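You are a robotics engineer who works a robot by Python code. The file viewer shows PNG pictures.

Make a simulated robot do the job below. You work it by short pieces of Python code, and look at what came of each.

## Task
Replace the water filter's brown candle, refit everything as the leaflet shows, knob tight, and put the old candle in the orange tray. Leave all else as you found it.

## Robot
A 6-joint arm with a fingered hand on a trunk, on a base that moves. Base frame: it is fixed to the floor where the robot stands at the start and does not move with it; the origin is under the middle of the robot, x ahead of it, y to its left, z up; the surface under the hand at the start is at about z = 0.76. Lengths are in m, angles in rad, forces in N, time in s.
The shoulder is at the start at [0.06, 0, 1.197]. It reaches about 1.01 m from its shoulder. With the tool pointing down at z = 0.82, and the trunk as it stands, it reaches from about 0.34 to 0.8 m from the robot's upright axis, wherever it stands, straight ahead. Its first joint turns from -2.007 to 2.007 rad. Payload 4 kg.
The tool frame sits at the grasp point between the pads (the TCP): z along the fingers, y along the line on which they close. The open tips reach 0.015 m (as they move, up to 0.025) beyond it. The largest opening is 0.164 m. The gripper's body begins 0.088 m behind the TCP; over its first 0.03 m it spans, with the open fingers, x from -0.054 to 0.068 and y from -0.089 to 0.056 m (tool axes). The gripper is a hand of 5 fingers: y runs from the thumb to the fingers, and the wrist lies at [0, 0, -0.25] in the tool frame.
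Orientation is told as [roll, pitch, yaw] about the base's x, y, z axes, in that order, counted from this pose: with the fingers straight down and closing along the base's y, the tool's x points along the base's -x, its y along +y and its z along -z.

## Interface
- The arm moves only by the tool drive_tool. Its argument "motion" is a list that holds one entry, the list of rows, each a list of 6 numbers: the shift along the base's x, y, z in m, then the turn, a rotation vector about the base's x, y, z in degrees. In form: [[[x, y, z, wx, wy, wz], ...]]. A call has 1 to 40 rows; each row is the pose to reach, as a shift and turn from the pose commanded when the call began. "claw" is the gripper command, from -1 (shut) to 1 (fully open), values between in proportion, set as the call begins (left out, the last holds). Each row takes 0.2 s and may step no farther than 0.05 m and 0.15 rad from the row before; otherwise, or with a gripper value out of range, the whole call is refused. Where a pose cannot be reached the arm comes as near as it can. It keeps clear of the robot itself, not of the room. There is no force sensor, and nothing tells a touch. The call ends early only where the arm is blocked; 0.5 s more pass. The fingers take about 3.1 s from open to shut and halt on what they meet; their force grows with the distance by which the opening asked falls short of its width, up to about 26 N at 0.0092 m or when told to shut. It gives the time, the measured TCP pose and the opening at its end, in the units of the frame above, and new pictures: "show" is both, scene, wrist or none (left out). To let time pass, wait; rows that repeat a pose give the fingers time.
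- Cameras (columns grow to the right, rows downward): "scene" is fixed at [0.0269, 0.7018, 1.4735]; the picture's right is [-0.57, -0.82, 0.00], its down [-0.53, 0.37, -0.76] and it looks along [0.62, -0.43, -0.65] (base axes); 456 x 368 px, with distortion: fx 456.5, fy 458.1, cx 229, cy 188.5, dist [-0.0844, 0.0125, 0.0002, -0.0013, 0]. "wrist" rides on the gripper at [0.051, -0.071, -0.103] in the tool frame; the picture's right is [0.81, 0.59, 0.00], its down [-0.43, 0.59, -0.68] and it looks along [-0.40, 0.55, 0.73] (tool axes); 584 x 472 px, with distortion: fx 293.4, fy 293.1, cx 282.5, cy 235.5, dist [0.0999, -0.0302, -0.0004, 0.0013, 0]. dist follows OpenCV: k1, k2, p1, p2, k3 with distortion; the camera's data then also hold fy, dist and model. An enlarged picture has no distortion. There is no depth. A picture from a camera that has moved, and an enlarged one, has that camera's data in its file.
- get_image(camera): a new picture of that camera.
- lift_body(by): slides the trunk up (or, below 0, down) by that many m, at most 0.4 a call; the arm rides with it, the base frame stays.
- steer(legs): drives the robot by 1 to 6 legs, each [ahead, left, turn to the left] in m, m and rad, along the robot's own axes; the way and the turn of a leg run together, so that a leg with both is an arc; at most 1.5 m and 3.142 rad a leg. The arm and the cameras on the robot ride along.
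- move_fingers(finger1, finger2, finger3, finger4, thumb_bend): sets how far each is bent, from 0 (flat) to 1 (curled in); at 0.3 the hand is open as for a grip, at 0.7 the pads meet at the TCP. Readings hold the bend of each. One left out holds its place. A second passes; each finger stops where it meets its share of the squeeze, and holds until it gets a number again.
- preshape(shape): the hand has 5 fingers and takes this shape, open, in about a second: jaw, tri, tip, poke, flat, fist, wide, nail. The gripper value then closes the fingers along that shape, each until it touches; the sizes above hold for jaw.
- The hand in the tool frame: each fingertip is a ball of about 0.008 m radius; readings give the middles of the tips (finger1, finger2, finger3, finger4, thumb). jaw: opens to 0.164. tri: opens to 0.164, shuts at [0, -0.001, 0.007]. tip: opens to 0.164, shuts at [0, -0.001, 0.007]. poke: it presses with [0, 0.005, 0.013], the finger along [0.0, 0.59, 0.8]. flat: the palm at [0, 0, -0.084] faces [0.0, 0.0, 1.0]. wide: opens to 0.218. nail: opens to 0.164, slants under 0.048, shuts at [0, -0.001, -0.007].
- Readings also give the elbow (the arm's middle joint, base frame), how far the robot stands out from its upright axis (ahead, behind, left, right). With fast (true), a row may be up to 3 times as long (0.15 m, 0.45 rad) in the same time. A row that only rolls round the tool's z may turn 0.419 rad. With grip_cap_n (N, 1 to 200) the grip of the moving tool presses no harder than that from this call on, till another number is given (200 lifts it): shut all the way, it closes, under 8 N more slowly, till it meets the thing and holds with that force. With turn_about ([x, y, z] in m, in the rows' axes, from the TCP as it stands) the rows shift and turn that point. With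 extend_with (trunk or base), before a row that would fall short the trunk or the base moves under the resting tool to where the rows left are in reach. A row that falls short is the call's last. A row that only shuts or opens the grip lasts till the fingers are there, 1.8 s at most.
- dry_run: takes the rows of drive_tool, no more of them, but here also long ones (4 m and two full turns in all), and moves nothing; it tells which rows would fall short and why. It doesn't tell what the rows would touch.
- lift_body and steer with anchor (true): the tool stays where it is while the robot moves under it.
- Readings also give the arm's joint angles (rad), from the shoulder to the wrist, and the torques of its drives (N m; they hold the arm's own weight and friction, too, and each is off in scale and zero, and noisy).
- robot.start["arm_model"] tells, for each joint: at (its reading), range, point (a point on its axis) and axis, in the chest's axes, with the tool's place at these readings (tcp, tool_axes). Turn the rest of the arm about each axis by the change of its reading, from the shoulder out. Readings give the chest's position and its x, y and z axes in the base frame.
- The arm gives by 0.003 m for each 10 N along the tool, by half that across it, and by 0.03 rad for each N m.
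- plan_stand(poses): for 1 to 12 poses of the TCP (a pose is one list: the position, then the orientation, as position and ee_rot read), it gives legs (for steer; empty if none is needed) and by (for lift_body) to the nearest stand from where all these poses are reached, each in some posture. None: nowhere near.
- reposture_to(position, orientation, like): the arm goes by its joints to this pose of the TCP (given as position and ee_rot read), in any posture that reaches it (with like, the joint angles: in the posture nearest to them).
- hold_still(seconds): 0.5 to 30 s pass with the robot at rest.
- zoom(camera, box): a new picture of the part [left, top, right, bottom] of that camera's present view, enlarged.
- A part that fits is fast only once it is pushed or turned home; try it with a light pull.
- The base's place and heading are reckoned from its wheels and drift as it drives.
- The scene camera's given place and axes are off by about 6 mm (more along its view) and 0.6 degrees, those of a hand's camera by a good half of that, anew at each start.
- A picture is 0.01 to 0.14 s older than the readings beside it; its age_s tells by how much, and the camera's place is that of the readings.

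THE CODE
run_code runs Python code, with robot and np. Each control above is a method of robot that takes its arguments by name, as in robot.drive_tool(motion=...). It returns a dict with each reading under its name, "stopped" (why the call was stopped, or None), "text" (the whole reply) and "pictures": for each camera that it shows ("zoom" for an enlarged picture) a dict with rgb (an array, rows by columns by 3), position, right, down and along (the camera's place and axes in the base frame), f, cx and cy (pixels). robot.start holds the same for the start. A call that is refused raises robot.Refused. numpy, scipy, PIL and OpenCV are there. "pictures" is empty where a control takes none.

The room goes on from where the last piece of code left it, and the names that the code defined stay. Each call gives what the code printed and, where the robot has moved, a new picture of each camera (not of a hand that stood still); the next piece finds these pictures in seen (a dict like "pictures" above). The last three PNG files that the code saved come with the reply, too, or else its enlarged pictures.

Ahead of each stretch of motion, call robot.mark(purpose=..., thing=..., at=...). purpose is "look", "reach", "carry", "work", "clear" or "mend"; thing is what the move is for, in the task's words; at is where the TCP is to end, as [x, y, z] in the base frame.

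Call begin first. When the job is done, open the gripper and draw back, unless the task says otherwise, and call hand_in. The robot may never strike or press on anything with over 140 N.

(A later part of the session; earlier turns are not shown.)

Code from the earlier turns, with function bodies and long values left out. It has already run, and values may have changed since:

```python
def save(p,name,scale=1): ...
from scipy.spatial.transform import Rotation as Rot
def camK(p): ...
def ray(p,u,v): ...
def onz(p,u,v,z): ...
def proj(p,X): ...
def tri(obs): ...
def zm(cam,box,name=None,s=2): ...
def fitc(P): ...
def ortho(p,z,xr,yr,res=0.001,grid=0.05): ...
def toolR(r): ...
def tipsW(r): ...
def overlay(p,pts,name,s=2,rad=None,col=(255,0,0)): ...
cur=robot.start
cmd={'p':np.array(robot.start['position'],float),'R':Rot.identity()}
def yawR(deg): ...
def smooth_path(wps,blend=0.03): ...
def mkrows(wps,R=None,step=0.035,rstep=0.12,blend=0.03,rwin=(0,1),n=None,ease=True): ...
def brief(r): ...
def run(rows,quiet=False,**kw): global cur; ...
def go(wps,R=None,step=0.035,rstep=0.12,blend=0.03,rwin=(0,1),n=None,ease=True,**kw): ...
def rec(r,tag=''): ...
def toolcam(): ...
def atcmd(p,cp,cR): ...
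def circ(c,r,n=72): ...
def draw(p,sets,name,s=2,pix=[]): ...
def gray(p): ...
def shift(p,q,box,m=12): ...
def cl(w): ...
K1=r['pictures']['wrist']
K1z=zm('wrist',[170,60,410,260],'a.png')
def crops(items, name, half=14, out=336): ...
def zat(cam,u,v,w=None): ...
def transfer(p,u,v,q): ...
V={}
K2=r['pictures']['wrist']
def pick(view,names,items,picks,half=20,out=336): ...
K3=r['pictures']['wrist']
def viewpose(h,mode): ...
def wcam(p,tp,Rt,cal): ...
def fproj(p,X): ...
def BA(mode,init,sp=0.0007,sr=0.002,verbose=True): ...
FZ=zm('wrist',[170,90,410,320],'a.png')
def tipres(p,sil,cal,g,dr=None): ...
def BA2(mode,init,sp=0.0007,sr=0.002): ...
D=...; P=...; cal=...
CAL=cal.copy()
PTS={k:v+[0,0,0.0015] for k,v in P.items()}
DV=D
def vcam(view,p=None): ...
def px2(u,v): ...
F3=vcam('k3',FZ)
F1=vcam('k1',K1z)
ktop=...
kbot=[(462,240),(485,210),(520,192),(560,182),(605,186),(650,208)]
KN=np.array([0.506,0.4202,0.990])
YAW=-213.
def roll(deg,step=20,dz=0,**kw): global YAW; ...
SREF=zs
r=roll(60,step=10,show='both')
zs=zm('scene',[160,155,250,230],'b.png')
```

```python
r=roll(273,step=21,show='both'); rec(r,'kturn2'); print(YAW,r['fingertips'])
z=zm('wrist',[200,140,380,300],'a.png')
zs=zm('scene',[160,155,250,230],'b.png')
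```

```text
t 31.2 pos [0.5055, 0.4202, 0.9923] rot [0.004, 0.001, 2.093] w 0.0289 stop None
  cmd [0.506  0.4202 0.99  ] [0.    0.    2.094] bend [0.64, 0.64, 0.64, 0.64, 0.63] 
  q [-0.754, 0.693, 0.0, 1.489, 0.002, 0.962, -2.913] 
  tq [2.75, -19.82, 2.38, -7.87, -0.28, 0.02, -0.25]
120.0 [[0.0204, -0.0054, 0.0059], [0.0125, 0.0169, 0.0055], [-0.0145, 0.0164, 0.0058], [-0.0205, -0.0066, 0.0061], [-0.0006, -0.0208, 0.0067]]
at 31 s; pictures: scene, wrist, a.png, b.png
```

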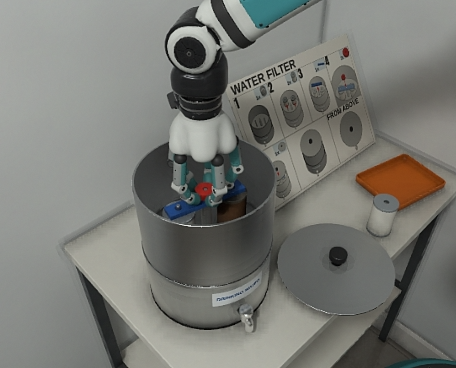

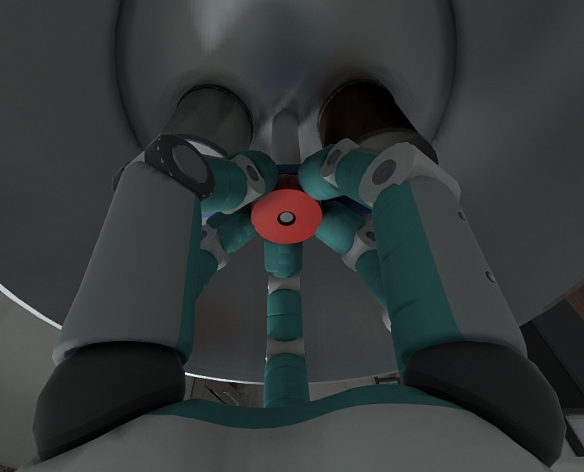

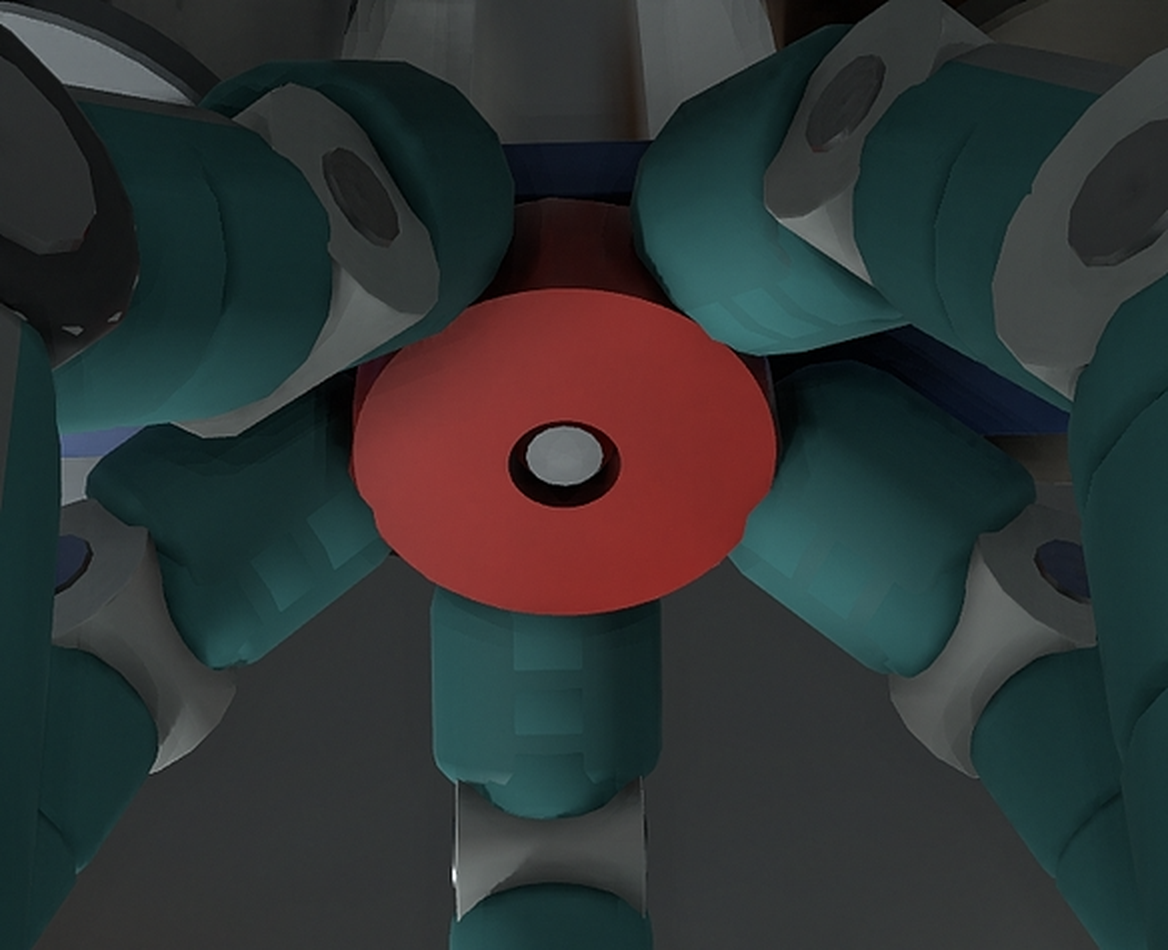

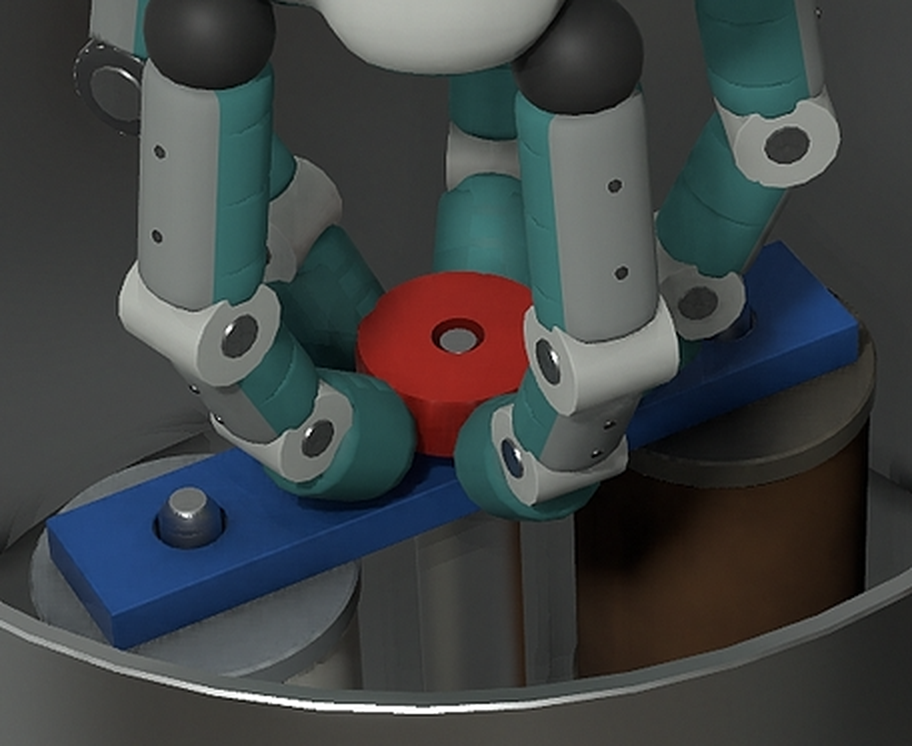

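```python
def knobtop(name=None):
    z=zm('scene',[180,168,230,208],name)
    im=z['rgb'].astype(float); m=(im[...,0]>70)&(im[...,0]>2.2*im[...,1])&(im[...,0]>2.2*im[...,2])
    return z,m
def backroll(deg,dz=0,w=0.046,**kw):
    global YAW
    n=int(np.ceil(abs(deg)/23.8))
    rows=[[0,0,dz,0,0,0]]+[[0,0,dz,0,0,deg*i/n] for i in range(1,n+1)]
    if dz!=0: rows=[[0]*6]+rows
    r=run(rows,claw=cl(w),**kw); assert r['stopped'] is None; YAW+=deg; return r
def stroke(deg,dz=0,step=23.3,**kw):
    global YAW
    d0=np.sign(deg)*8; n=int(np.ceil(abs(deg-d0)/step))
    rows=[[0]*6,[0,0,dz,0,0,d0]]+[[0,0,dz,0,0,d0+(deg-d0)*i/n] for i in range(1,n+1)]
    r=run(rows,claw=-1,**kw); assert r['stopped'] is None; YAW+=deg; return r
r=backroll(-333,dz=0.0012); print(r['fingertips'])
z0,_=knobtop('c.png')
r=stroke(333,dz=0.003,show='both'); rec(r,'kturn3'); print(r['fingertips'])
z=zm('wrist',[200,140,380,300],'a.png')
zs=zm('scene',[160,155,250,230],'b.png')
```

```text
t 35.9 pos [0.5051, 0.4188, 0.9927] rot [0.002, 0.0, 2.563] w 0.0463 stop None
  cmd [0.506  0.4202 0.9912] [0.    0.    2.566] bend [0.59, 0.59, 0.59, 0.59, 0.58] 
  q [-0.754, 0.691, 0.0, 1.487, 0.0, 0.962, 2.902] 
  tq [1.47, -21.22, 1.88, -7.72, -0.16, -0.16, -0.12]
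[[0.0303, -0.009, 0.0057], [0.0173, 0.0243, 0.007], [-0.0183, 0.0259, 0.0074], [-0.0292, -0.0103, 0.0071], [0.0003, -0.0308, 0.0061]]
t 40.5 pos [0.5037, 0.4207, 0.9931] rot [0.005, -0.002, 2.096] w 0.0288 stop None
  cmd [0.506  0.4202 0.9942] [0.    0.    2.094] bend [0.64, 0.64, 0.64, 0.64, 0.63] 
  q [-0.754, 0.689, 0.0, 1.487, 0.005, 0.967, -2.915] 
  tq [2.49, -23.52, 1.78, -10.18, -0.4, 0.1, -0.18]
[[0.0212, -0.0073, 0.0058], [0.0127, 0.0171, 0.0058], [-0.0116, 0.0169, 0.006], [-0.0191, -0.0064, 0.0054], [-0.0002, -0.0209, 0.0067]]
at 41 s; pictures: scene, wrist, c.png, a.png, b.png
```

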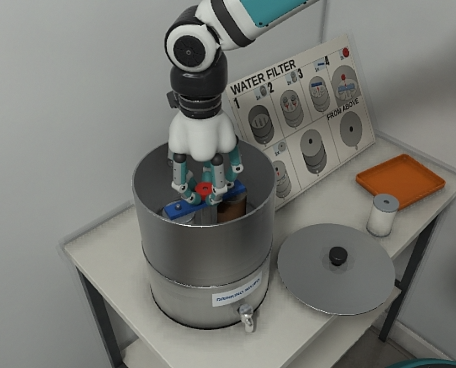

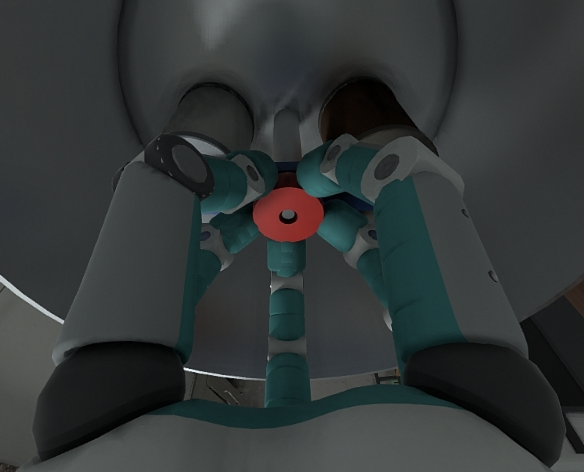

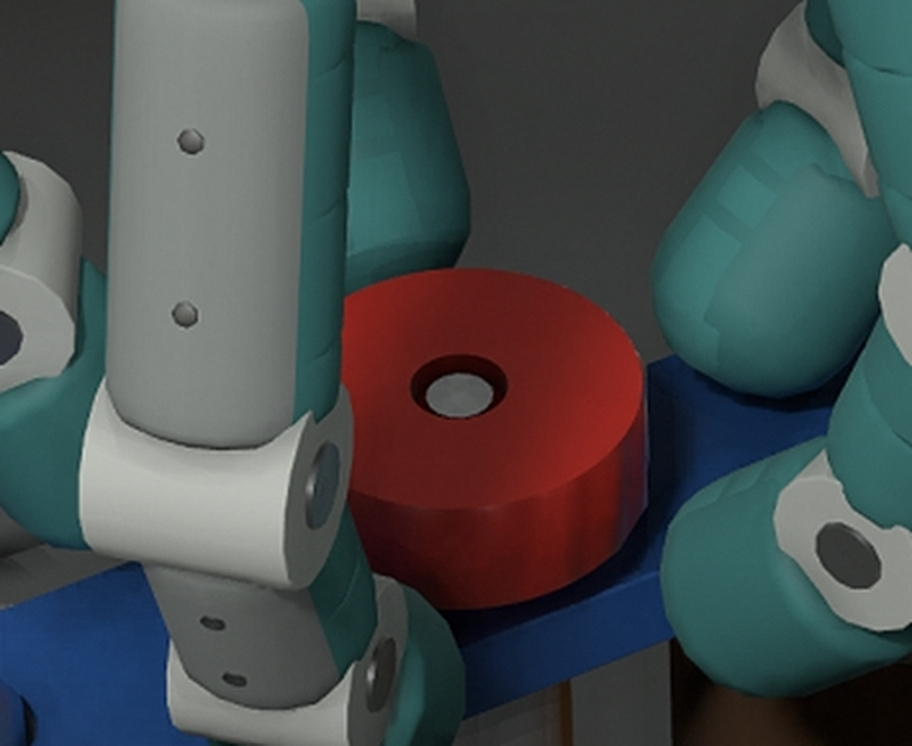

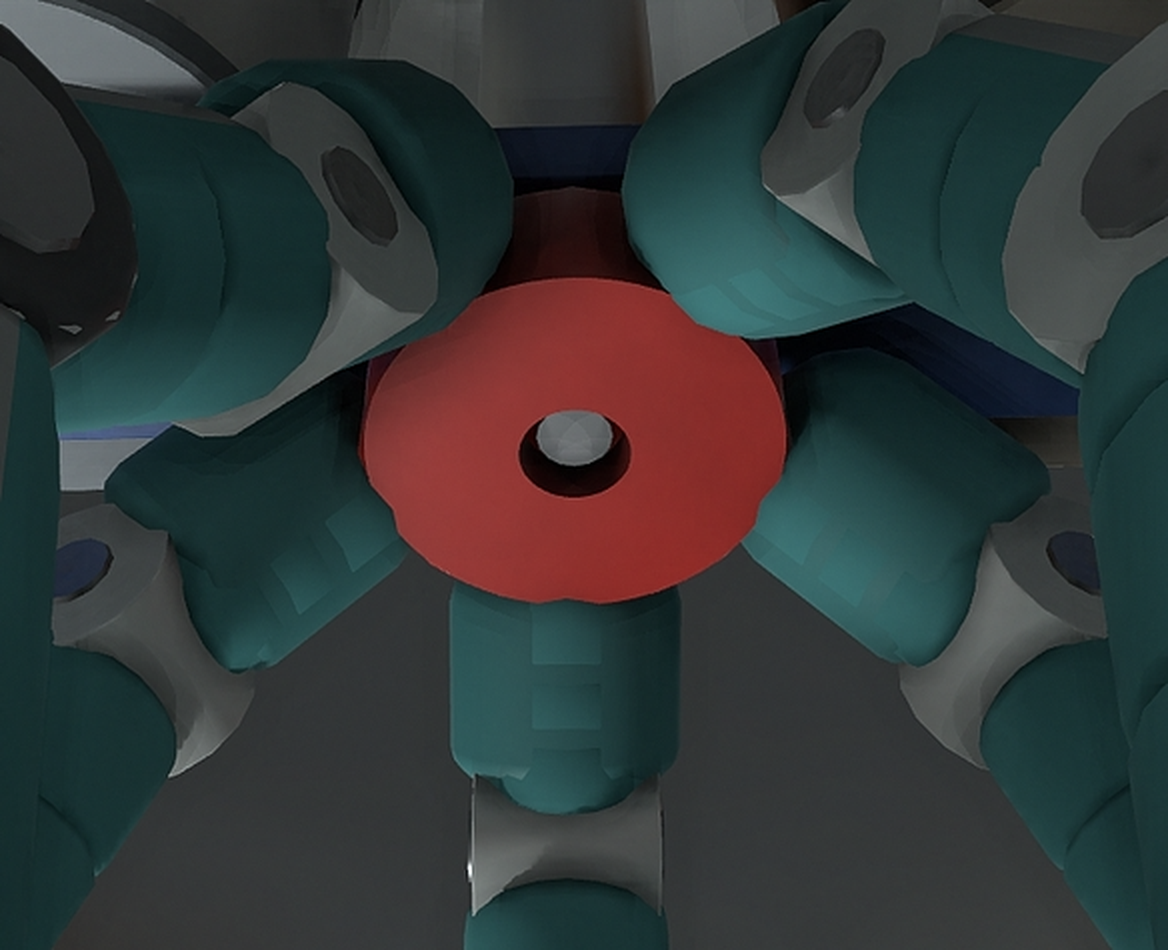

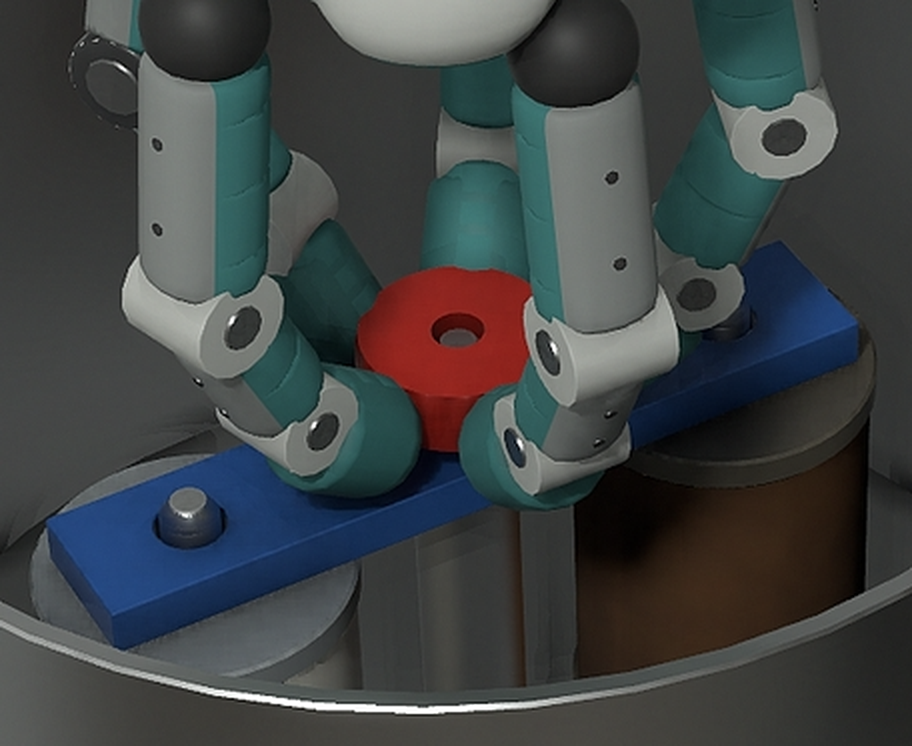

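```python
def kspan(z):
    im=z['rgb'].astype(float); red=im[...,0]-np.maximum(im[...,1],im[...,2])
    col=red[:,219:223].mean(1); idx=np.where(col[100:260]>18)[0]+100
    c2=red[:,200:204].mean(1); i2=np.where(c2[100:260]>25)[0]+100
    return idx.min(),idx.max(),i2.min()
print(kspan(SREF),kspan(zs))
NSTROKE=2
r=backroll(-333,dz=-0.0018,quiet=True)
r=stroke(333,dz=0.003,show='both'); NSTROKE+=1; rec(r,'kturn4'); print(r['fingertips'])
z=zm('wrist',[200,140,380,300],'a.png')
zs=zm('scene',[160,155,250,230],'b.png'); print(kspan(zs))
```

```text
Traceback (most recent call last):
  File "code29", line 7, in <module>
    print(kspan(SREF),kspan(zs))
          ~~~~~^^^^^^
  File "code29", line 6, in kspan
    return idx.min(),idx.max(),i2.min()
                               ~~~~~~^^
ValueError: zero-size array to reduction operation minimum which has no identity
at 41 s; pictures: none, as the robot has not moved
```

```python
def kspan(z):
    im=z['rgb'].astype(float); red=im[...,0]-np.maximum(im[...,1],im[...,2])
    col=red[:,219:223].mean(1); idx=np.where(col[100:260]>18)[0]+100
    return idx.min(),idx.max()
print(kspan(SREF),kspan(zs))
NSTROKE=2
r=backroll(-333,dz=-0.0018,quiet=True)
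r=stroke(333,dz=0.003,show='both'); NSTROKE+=1; rec(r,'kturn4'); print(r['fingertips'])
z=zm('wrist',[200,140,380,300],'a.png')
zs=zm('scene',[160,155,250,230],'b.png'); print(kspan(zs))
```

```text
(np.int64(139), np.int64(202)) (np.int64(133), np.int64(225))
t 49.7 pos [0.5048, 0.4201, 0.9972] rot [0.004, 0.001, 2.096] w 0.031 stop None
  cmd [0.506  0.4202 0.9954] [0.    0.    2.094] bend [0.64, 0.64, 0.64, 0.64, 0.62] 
  q [-0.756, 0.684, 0.0, 1.491, 0.0, 0.967, -2.909] 
  tq [2.56, -23.79, 1.51, -9.23, -0.4, 0.21, -0.18]
[[0.0214, -0.0061, 0.0061], [0.0129, 0.0167, 0.0051], [-0.0133, 0.0169, 0.0067], [-0.0205, -0.0065, 0.0058], [-0.0005, -0.0216, 0.0049]]
(np.int64(131), np.int64(223))
at 50 s; pictures: scene, wrist, a.png, b.png
```

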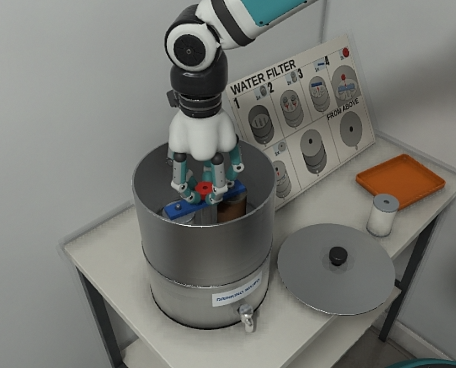

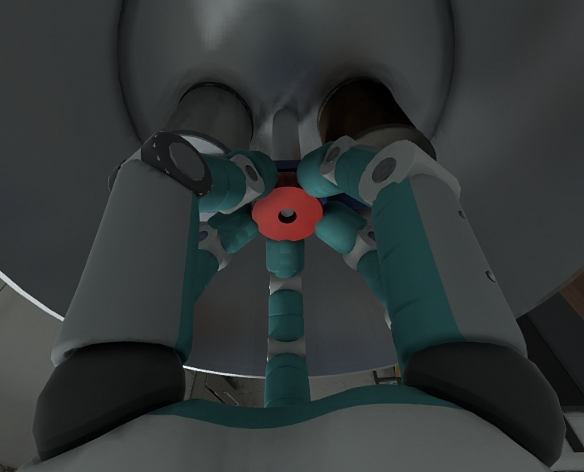

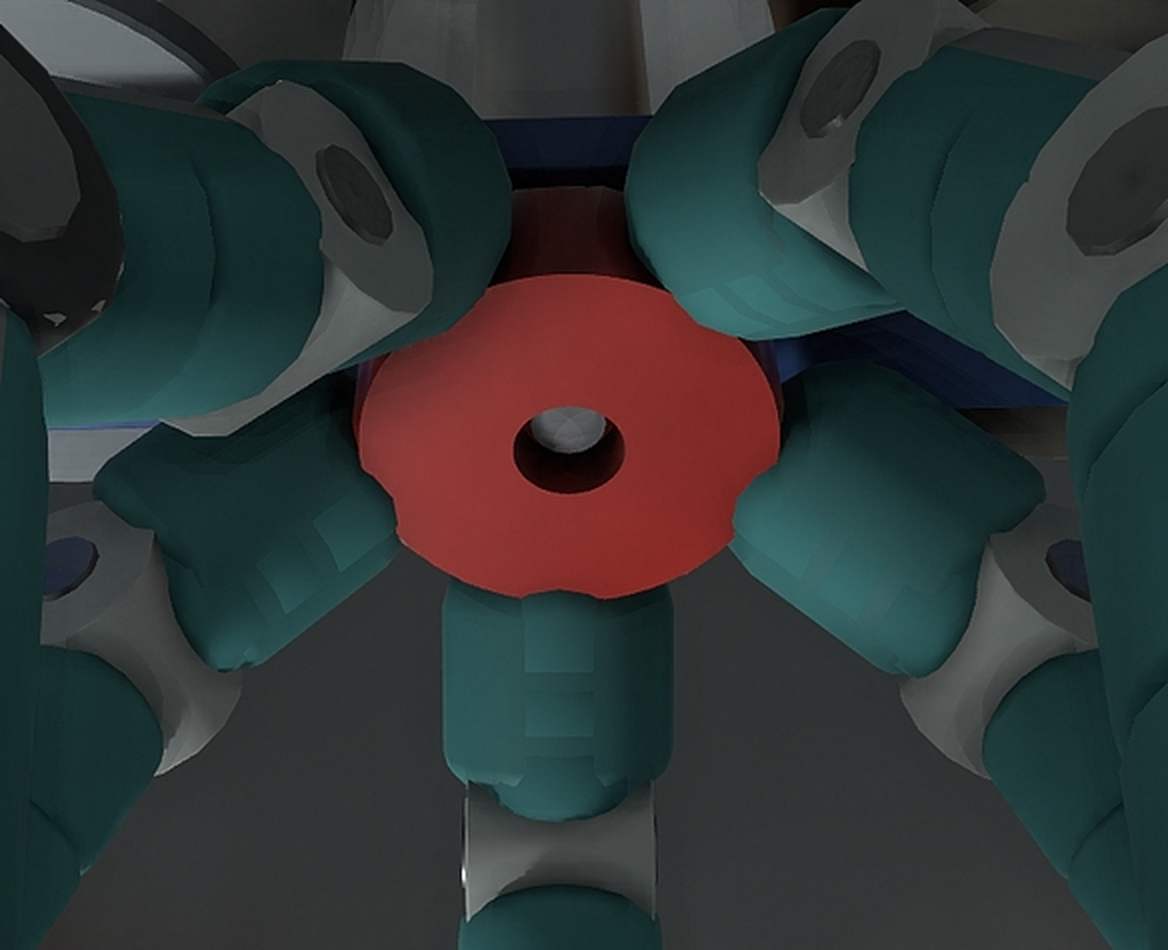

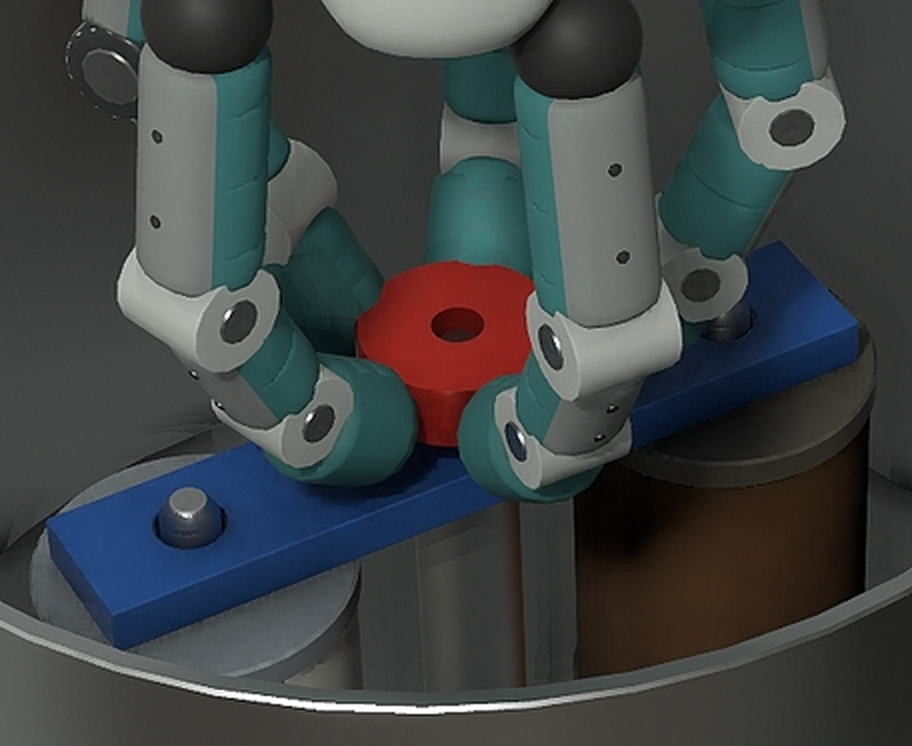

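```python
def holev(z):
    im=z['rgb'].astype(float); R=im[...,0]
    col=R[:,226:232].mean(1)
    # top edge of hole: first strong drop of red inside the knob's top
    red=(im[...,0]-np.maximum(im[...,1],im[...,2]))[:,226:232].mean(1)
    top=np.where(red[60:260]>30)[0].min()+60
    seg=col[top+8:top+45]; g=np.diff(seg); i=g.argmin()
    w=-g[max(i-1,0):i+2].clip(max=0); return top+8+(np.arange(max(i-1,0),max(i-1,0)+len(w))*w).sum()/w.sum()+0.5
hv=[holev(zs)]; print(holev(SREF),hv)
for k in range(3):
    r=backroll(-333,dz=-0.0024 if k==0 else -0.00185,quiet=True)
    r=stroke(333,dz=0.003,show='both',quiet=True); NSTROKE+=1; rec(r,'kturn')
    zs=zm('scene',[160,155,250,230],'b.png'); hv.append(holev(zs))
    print(NSTROKE,round(cmd['p'][2],4),r['position'],r['joint torques'],r['width'],round(hv[-2]-hv[-1],2))
    if not 1.8<hv[-2]-hv[-1]<3.7: break
z=zm('wrist',[200,140,380,300],'a.png')
```

```text
178.5688622754491 [np.float64(153.18421052631578)]
4 0.996 [0.5052, 0.4199, 0.9945] [2.67, -26.23, 1.95, -9.89, -0.44, 0.08, -0.12] 0.0271 2.57
5 0.9972 [0.5041, 0.4189, 0.9988] [2.16, -20.75, 1.91, -8.84, -0.27, -0.31, -0.15] 0.0297 4.17
at 68 s; pictures: scene, wrist, b.png, a.png
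```

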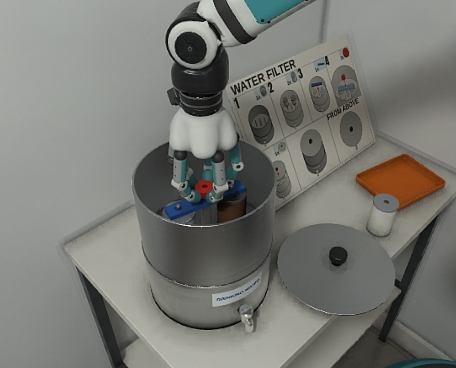

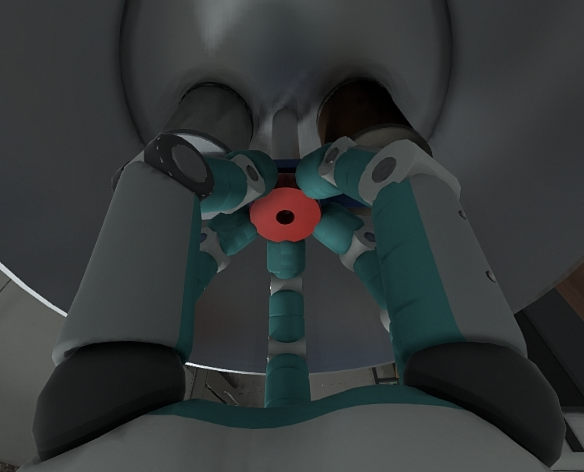

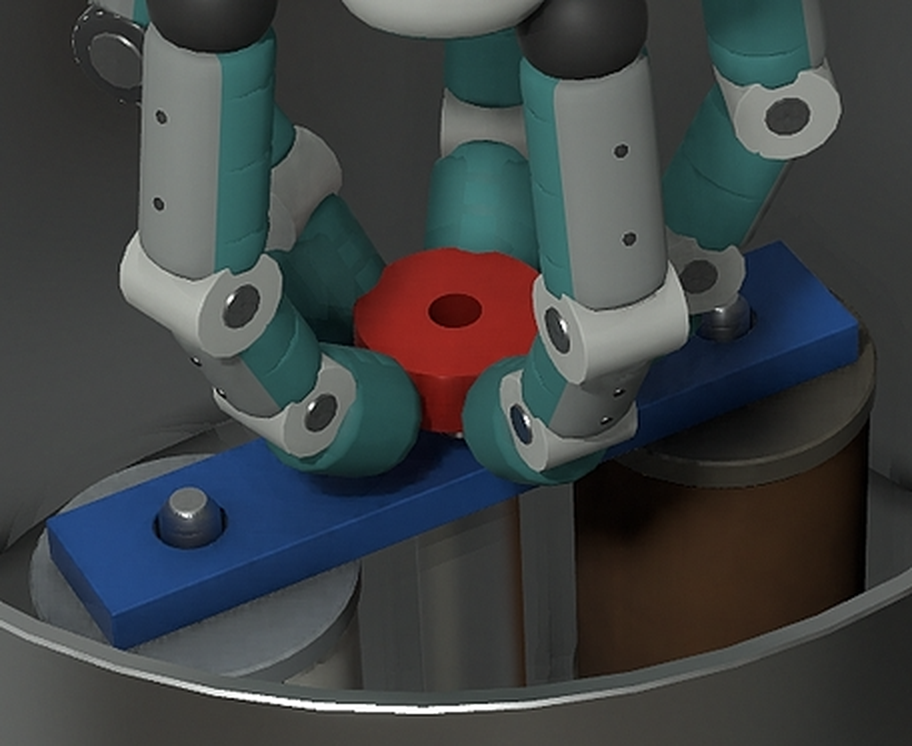

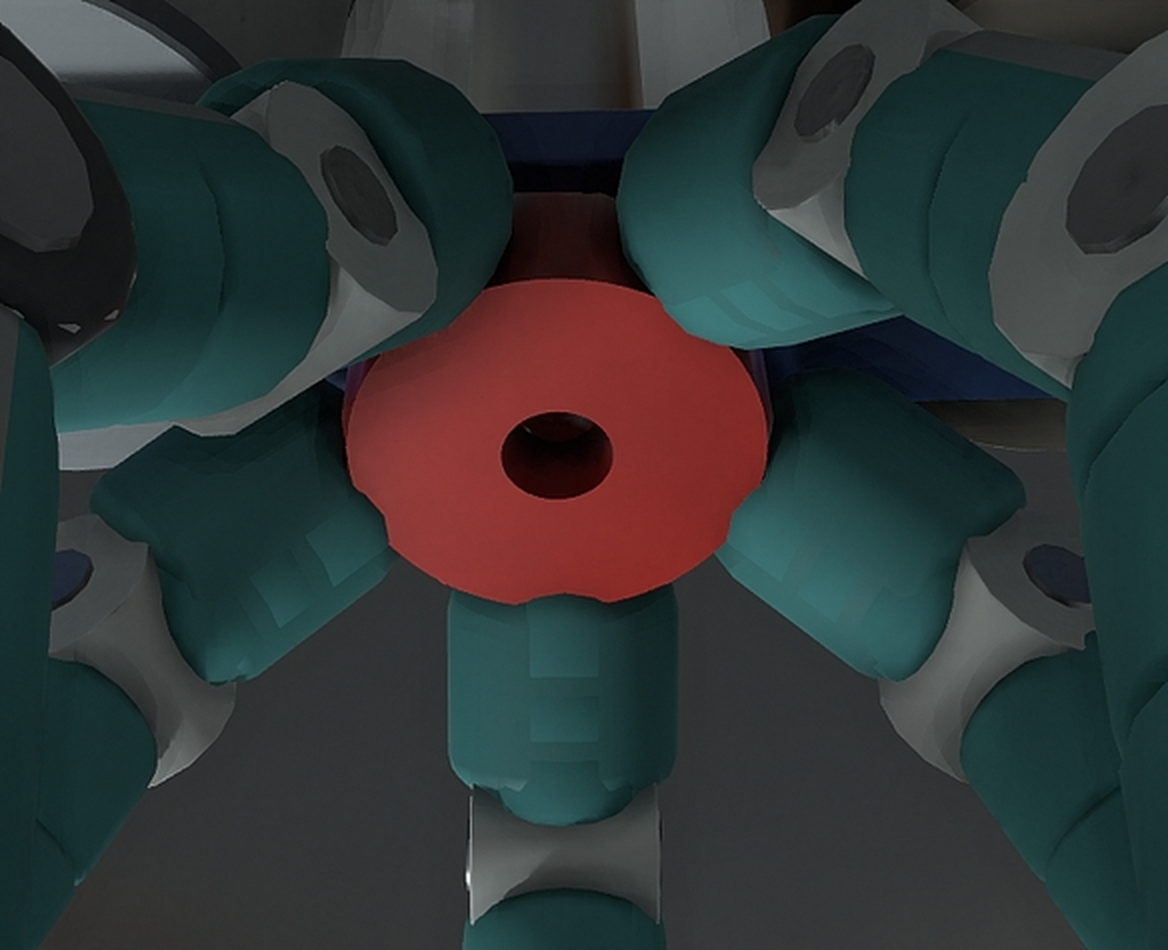

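```python
KFREE=cmd['p'].copy(); KFREE_z=z
robot.mark(purpose='carry',thing='red knob',at=[0.52,0.11,0.78])
r=run([[0,0,d,0,0,0] for d in (0.002,0.005,0.009,0.015,0.022)],show='both'); rec(r,'klift'); print(r['fingertips'])
KLz=zm('wrist',[200,140,380,300],'a.png')
zs=zm('scene',[160,145,250,220],'b.png')
```

```text
t 69.8 pos [0.5046, 0.4172, 1.021] rot [-0.002, -0.002, 2.094] w 0.0298 stop None
  cmd [0.506  0.4202 1.0192] [0.    0.    2.094] bend [0.64, 0.64, 0.64, 0.63, 0.63] 
  q [-0.752, 0.648, 0.0, 1.484, 0.003, 1.005, -2.913] 
  tq [1.63, -19.74, 2.3, -8.45, -0.09, -0.11, -0.27]
[[0.0211, -0.0062, 0.0063], [0.0111, 0.0182, 0.0065], [-0.0126, 0.0168, 0.006], [-0.0208, -0.0063, 0.0055], [0.0003, -0.0223, 0.0065]]
at 70 s; pictures: scene, wrist, a.png, b.png
```

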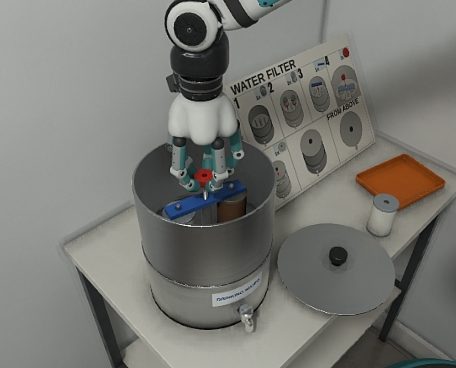

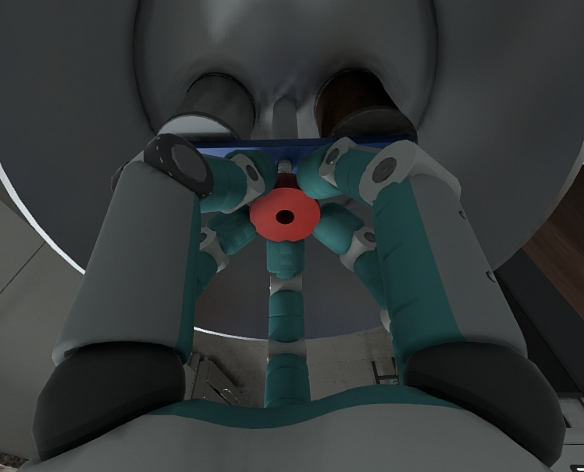

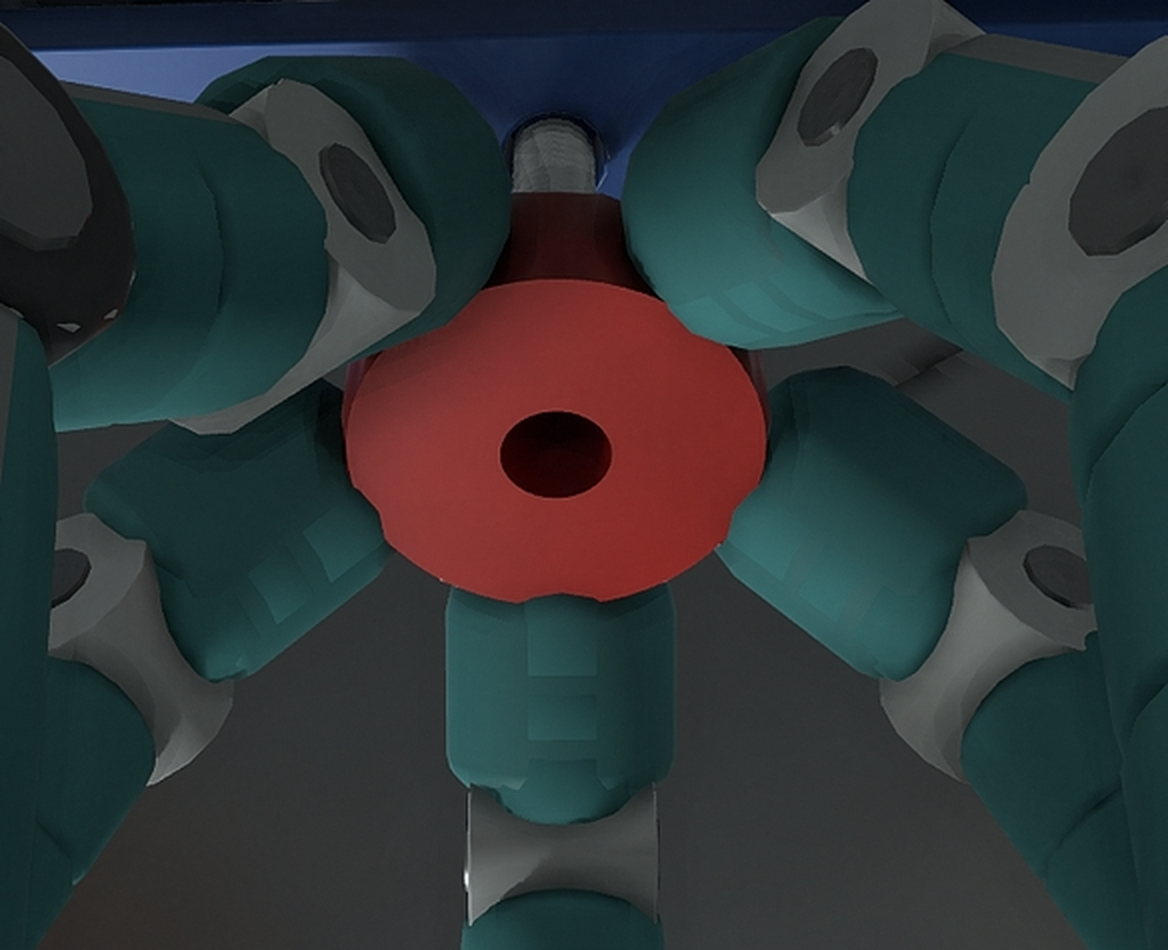

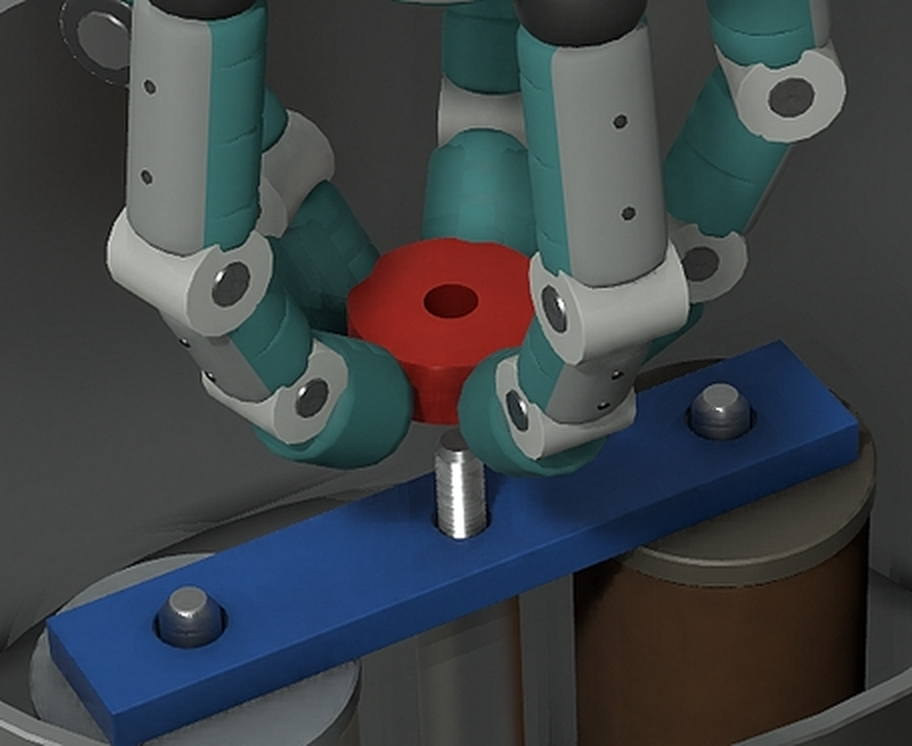

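```python
r=go([(0.506,0.42,1.085),(0.515,0.11,1.085),(0.515,0.11,0.786)],R=yawR(0),step=0.042,rstep=0.145,blend=0.06,rwin=(0.03,0.8),show='both'); YAW=0; rec(r,'ktab'); print(r['fingertips'])
z=zm('wrist',[200,140,380,300],'a.png')
zs=zm('scene',[285,170,365,235],'b.png')
```

```text
t 75.2 pos [0.5128, 0.1092, 0.7878] rot [0.001, 0.003, 0.0] w 0.0296 stop None
  cmd [0.515 0.11  0.786] [0. 0. 0.] bend [0.64, 0.64, 0.64, 0.63, 0.63] 
  q [-0.236, 0.838, 0.0, 1.951, 0.005, 0.353, -1.339] 
  tq [2.1, -19.9, 2.22, -4.68, -0.16, -0.22, -0.15]
[[0.0211, -0.0062, 0.0063], [0.0111, 0.0182, 0.0065], [-0.0124, 0.0186, 0.0055], [-0.0217, -0.0044, 0.0058], [0.0005, -0.0213, 0.0052]]
at 75 s; pictures: scene, wrist, a.png, b.png
```

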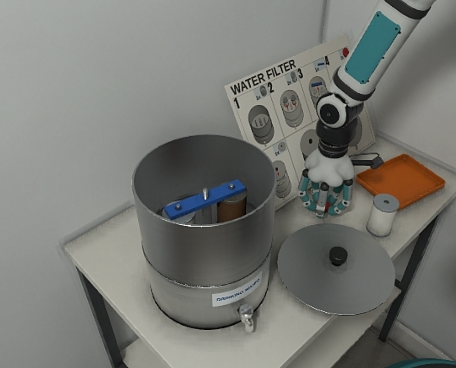

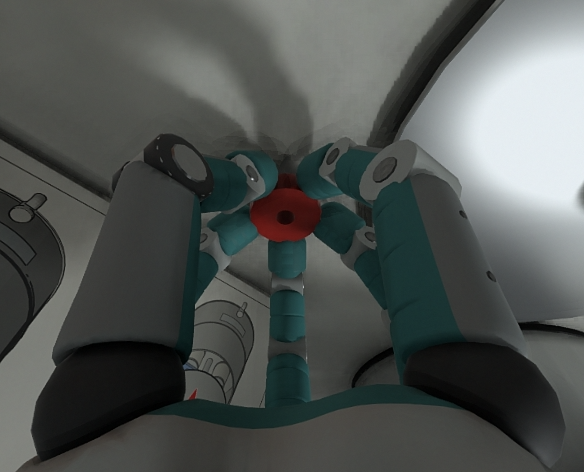

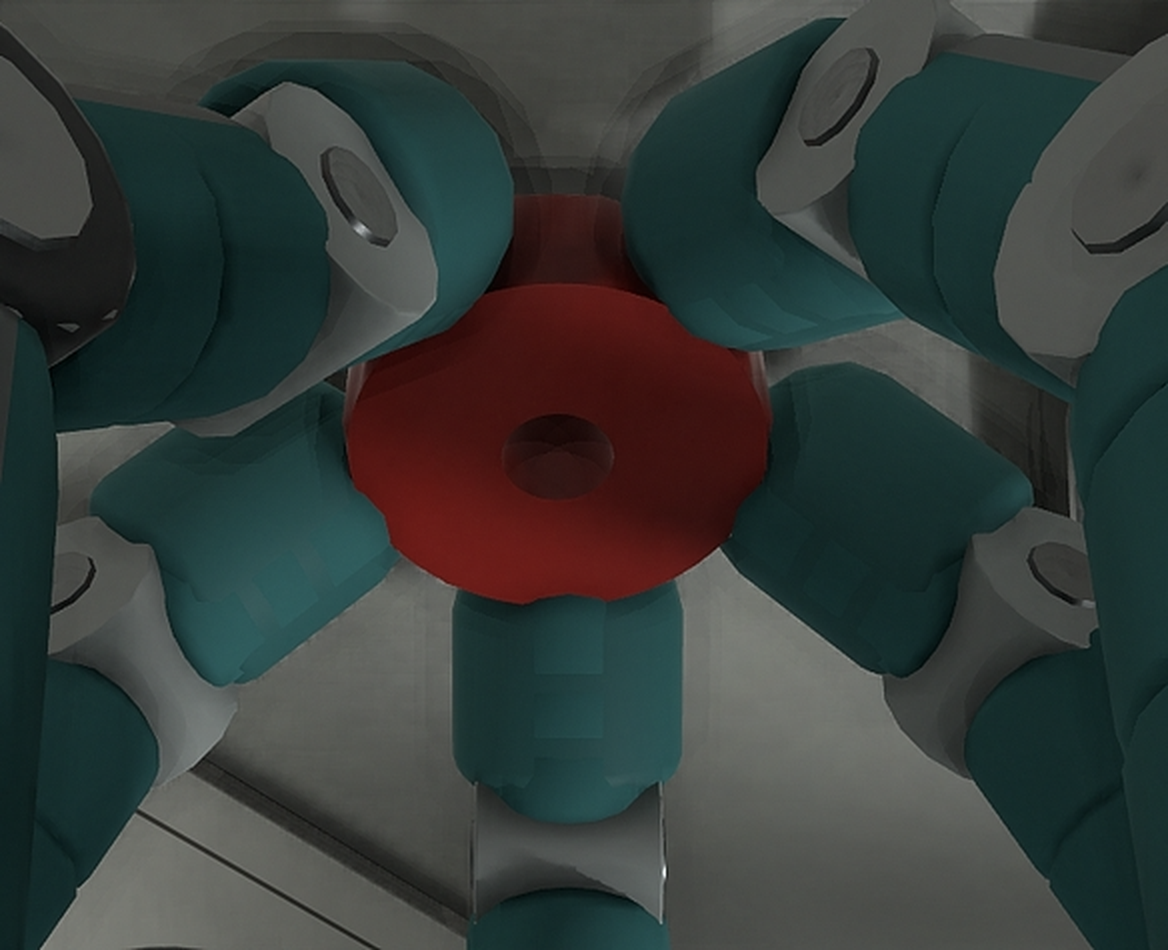

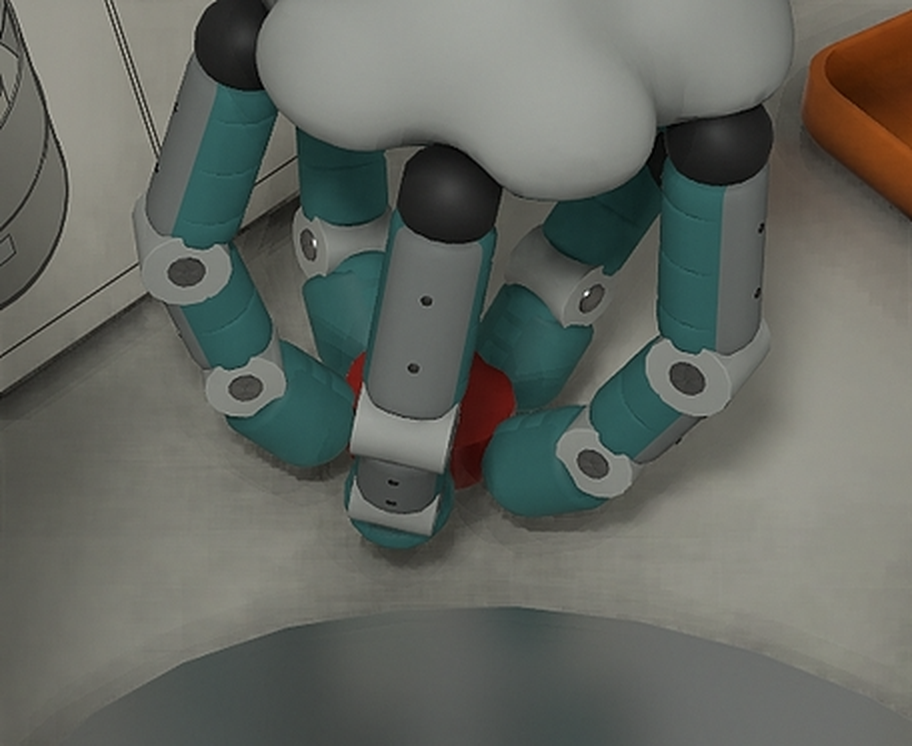

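```python
def touch_down(zs_,thr=2.0,base=None):
    t0=cur['joint torques'][1] if base is None else base
    for z_ in zs_:
        r=go([(cmd['p'][0],cmd['p'][1],z_)],n=1,quiet=True)
        d=r['joint torques'][1]-t0
        print(round(z_,4),r['position'],r['joint torques'],round(d,2))
        if d>thr or r['stopped']: return True
    return False
print(touch_down([0.781,0.7785,0.776,0.7735]))
z=zm('wrist',[200,140,380,300],'a.png')
zs=zm('scene',[285,170,365,235],'b.png')
```

```text
0.781 [0.5133, 0.1086, 0.7824] [1.5, -18.76, 1.24, -4.25, -0.18, -0.15, -0.09] 1.14
0.7785 [0.5129, 0.1093, 0.7808] [2.2, -18.72, 1.96, -5.34, -0.04, -0.32, -0.23] 1.18
0.776 [0.5133, 0.1088, 0.7786] [2.02, -18.27, 1.52, -3.64, -0.09, -0.03, -0.3] 1.63
0.7735 [0.5133, 0.1089, 0.7782] [2.33, -16.3, 1.17, -5.15, -0.09, -0.21, -0.16] 3.6
True
at 78 s; pictures: scene, wrist, a.png, b.png
```

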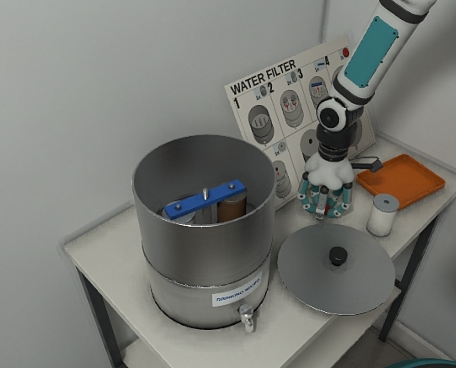

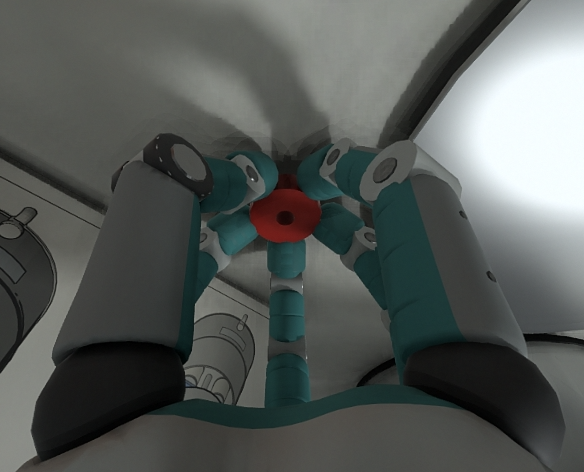

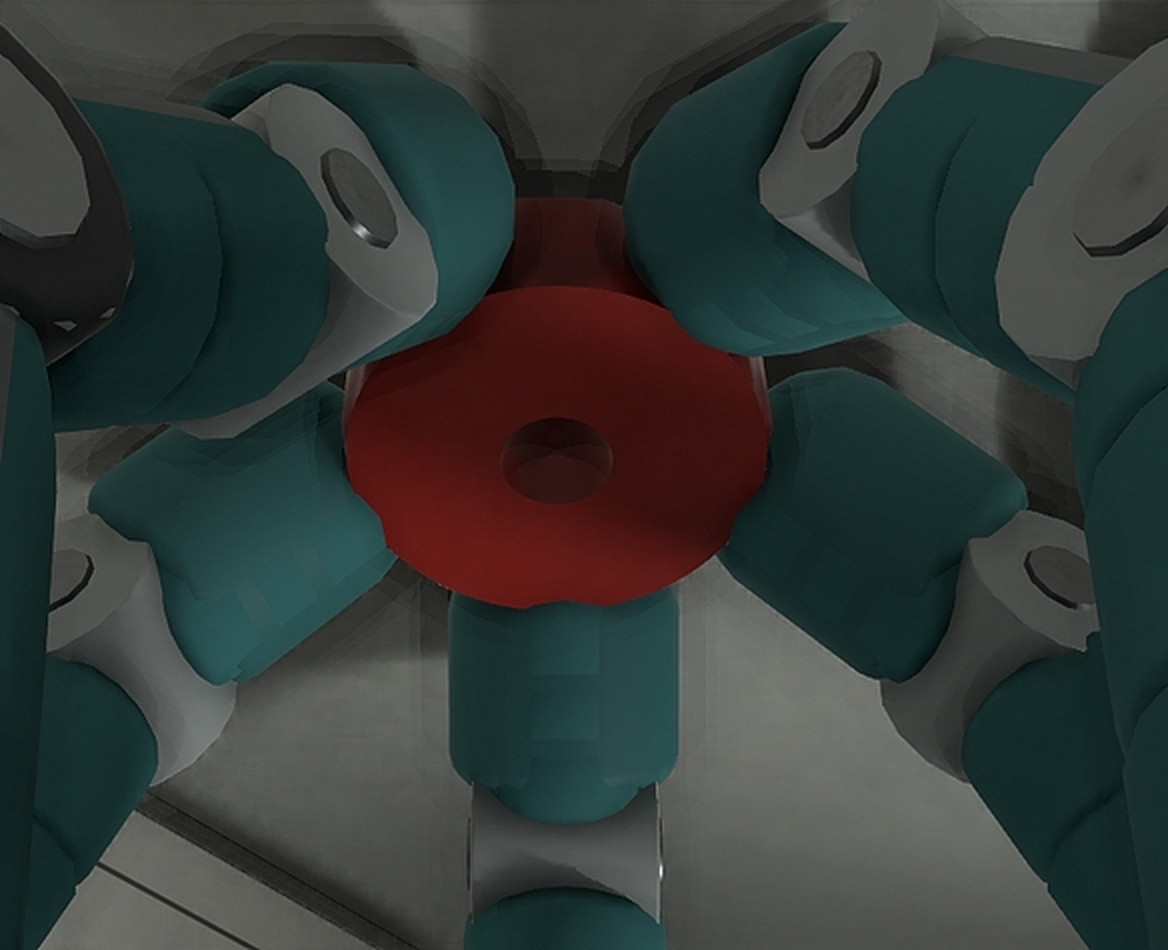

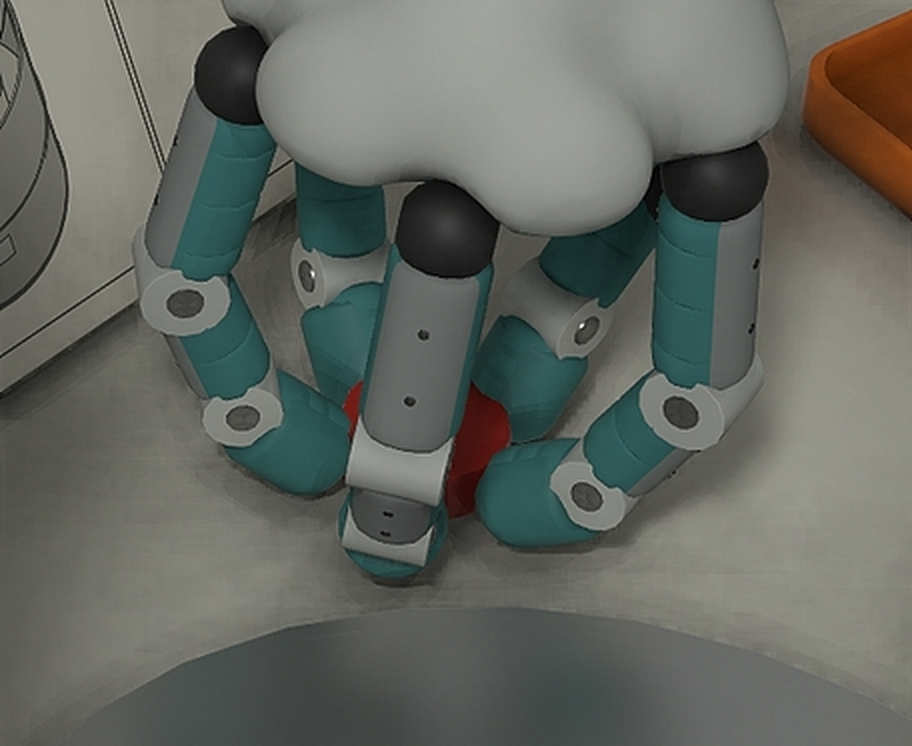

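```python
KNOB_TABLE=np.array([0.515,0.11,0.776])
robot.mark(purpose='clear',thing='red knob',at=[0.515,0.11,0.82])
r=run([[0,0,0.002,0,0,0],[0,0,0.0025,0,0,0],[0,0,0.0025,0,0,0]],claw=cl(0.056),show='wrist')
KTz=zm('wrist',[200,140,380,300],'a.png')
BARANG=np.degrees(np.arctan2(*(PTS['L']-PTS['R'])[1::-1])); print(BARANG)
BYAW=BARANG-180
robot.mark(purpose='reach',thing='blue bar',at=[0.506,0.42,0.975])
r=go([(0.515,0.11,1.085),(0.506,0.4202,1.085),(0.506,0.4202,1.06)],R=yawR(BYAW),step=0.042,rstep=0.145,blend=0.06,rwin=(0.2,0.95)); YAW=BYAW
r=robot.move_fingers(finger1=0.32,finger4=0.32,finger2=0.58,finger3=0.58,thumb_bend=0.595); cur=r; brief(r); print(r['fingertips'])
zs=zm('scene',[295,185,355,235],'b.png')
```

```text
t 78.8 pos [0.5133, 0.1091, 0.7781] rot [0.001, 0.003, 0.0] w 0.05 stop None
  cmd [0.515 0.11  0.776] [0. 0. 0.] bend [0.59, 0.59, 0.58, 0.58, 0.58] 
  q [-0.234, 0.862, 0.0, 1.941, 0.007, 0.34, -1.344] 
  tq [1.73, -18.7, 2.47, -4.56, -0.1, -0.17, -0.17]
84.95935271179225
t 83.3 pos [0.5054, 0.4184, 1.0596] rot [0.001, 0.0, -1.655] w 0.0554 stop None
  cmd [0.506  0.4202 1.06  ] [ 0.     0.    -1.659] bend [0.56, 0.56, 0.56, 0.57, 0.57] 
  q [-0.754, 0.6, 0.0, 1.454, 0.0, 1.084, 0.836] 
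  tq [2.15, -20.48, 2.19, -8.35, 0.0, -0.25, -0.19]
t 84.5 pos [0.5054, 0.4184, 1.0598] rot [0.003, 0.0, -1.654] w 0.0613 stop None
  cmd [0.506  0.4202 1.06  ] [ 0.     0.    -1.659] bend [0.35, 0.57, 0.57, 0.35, 0.59] 
  q [-0.752, 0.6, 0.0, 1.454, 0.0, 1.084, 0.836] 
  tq [2.18, -20.65, 1.74, -8.99, -0.06, -0.25, -0.14]
[[0.0758, -0.025, 0.0069], [0.0207, 0.0286, 0.0061], [-0.0206, 0.0278, 0.007], [-0.0758, -0.0254, 0.007], [0.0001, -0.0312, 0.0069]]
at 84 s; pictures: scene, wrist, a.png, b.png
```

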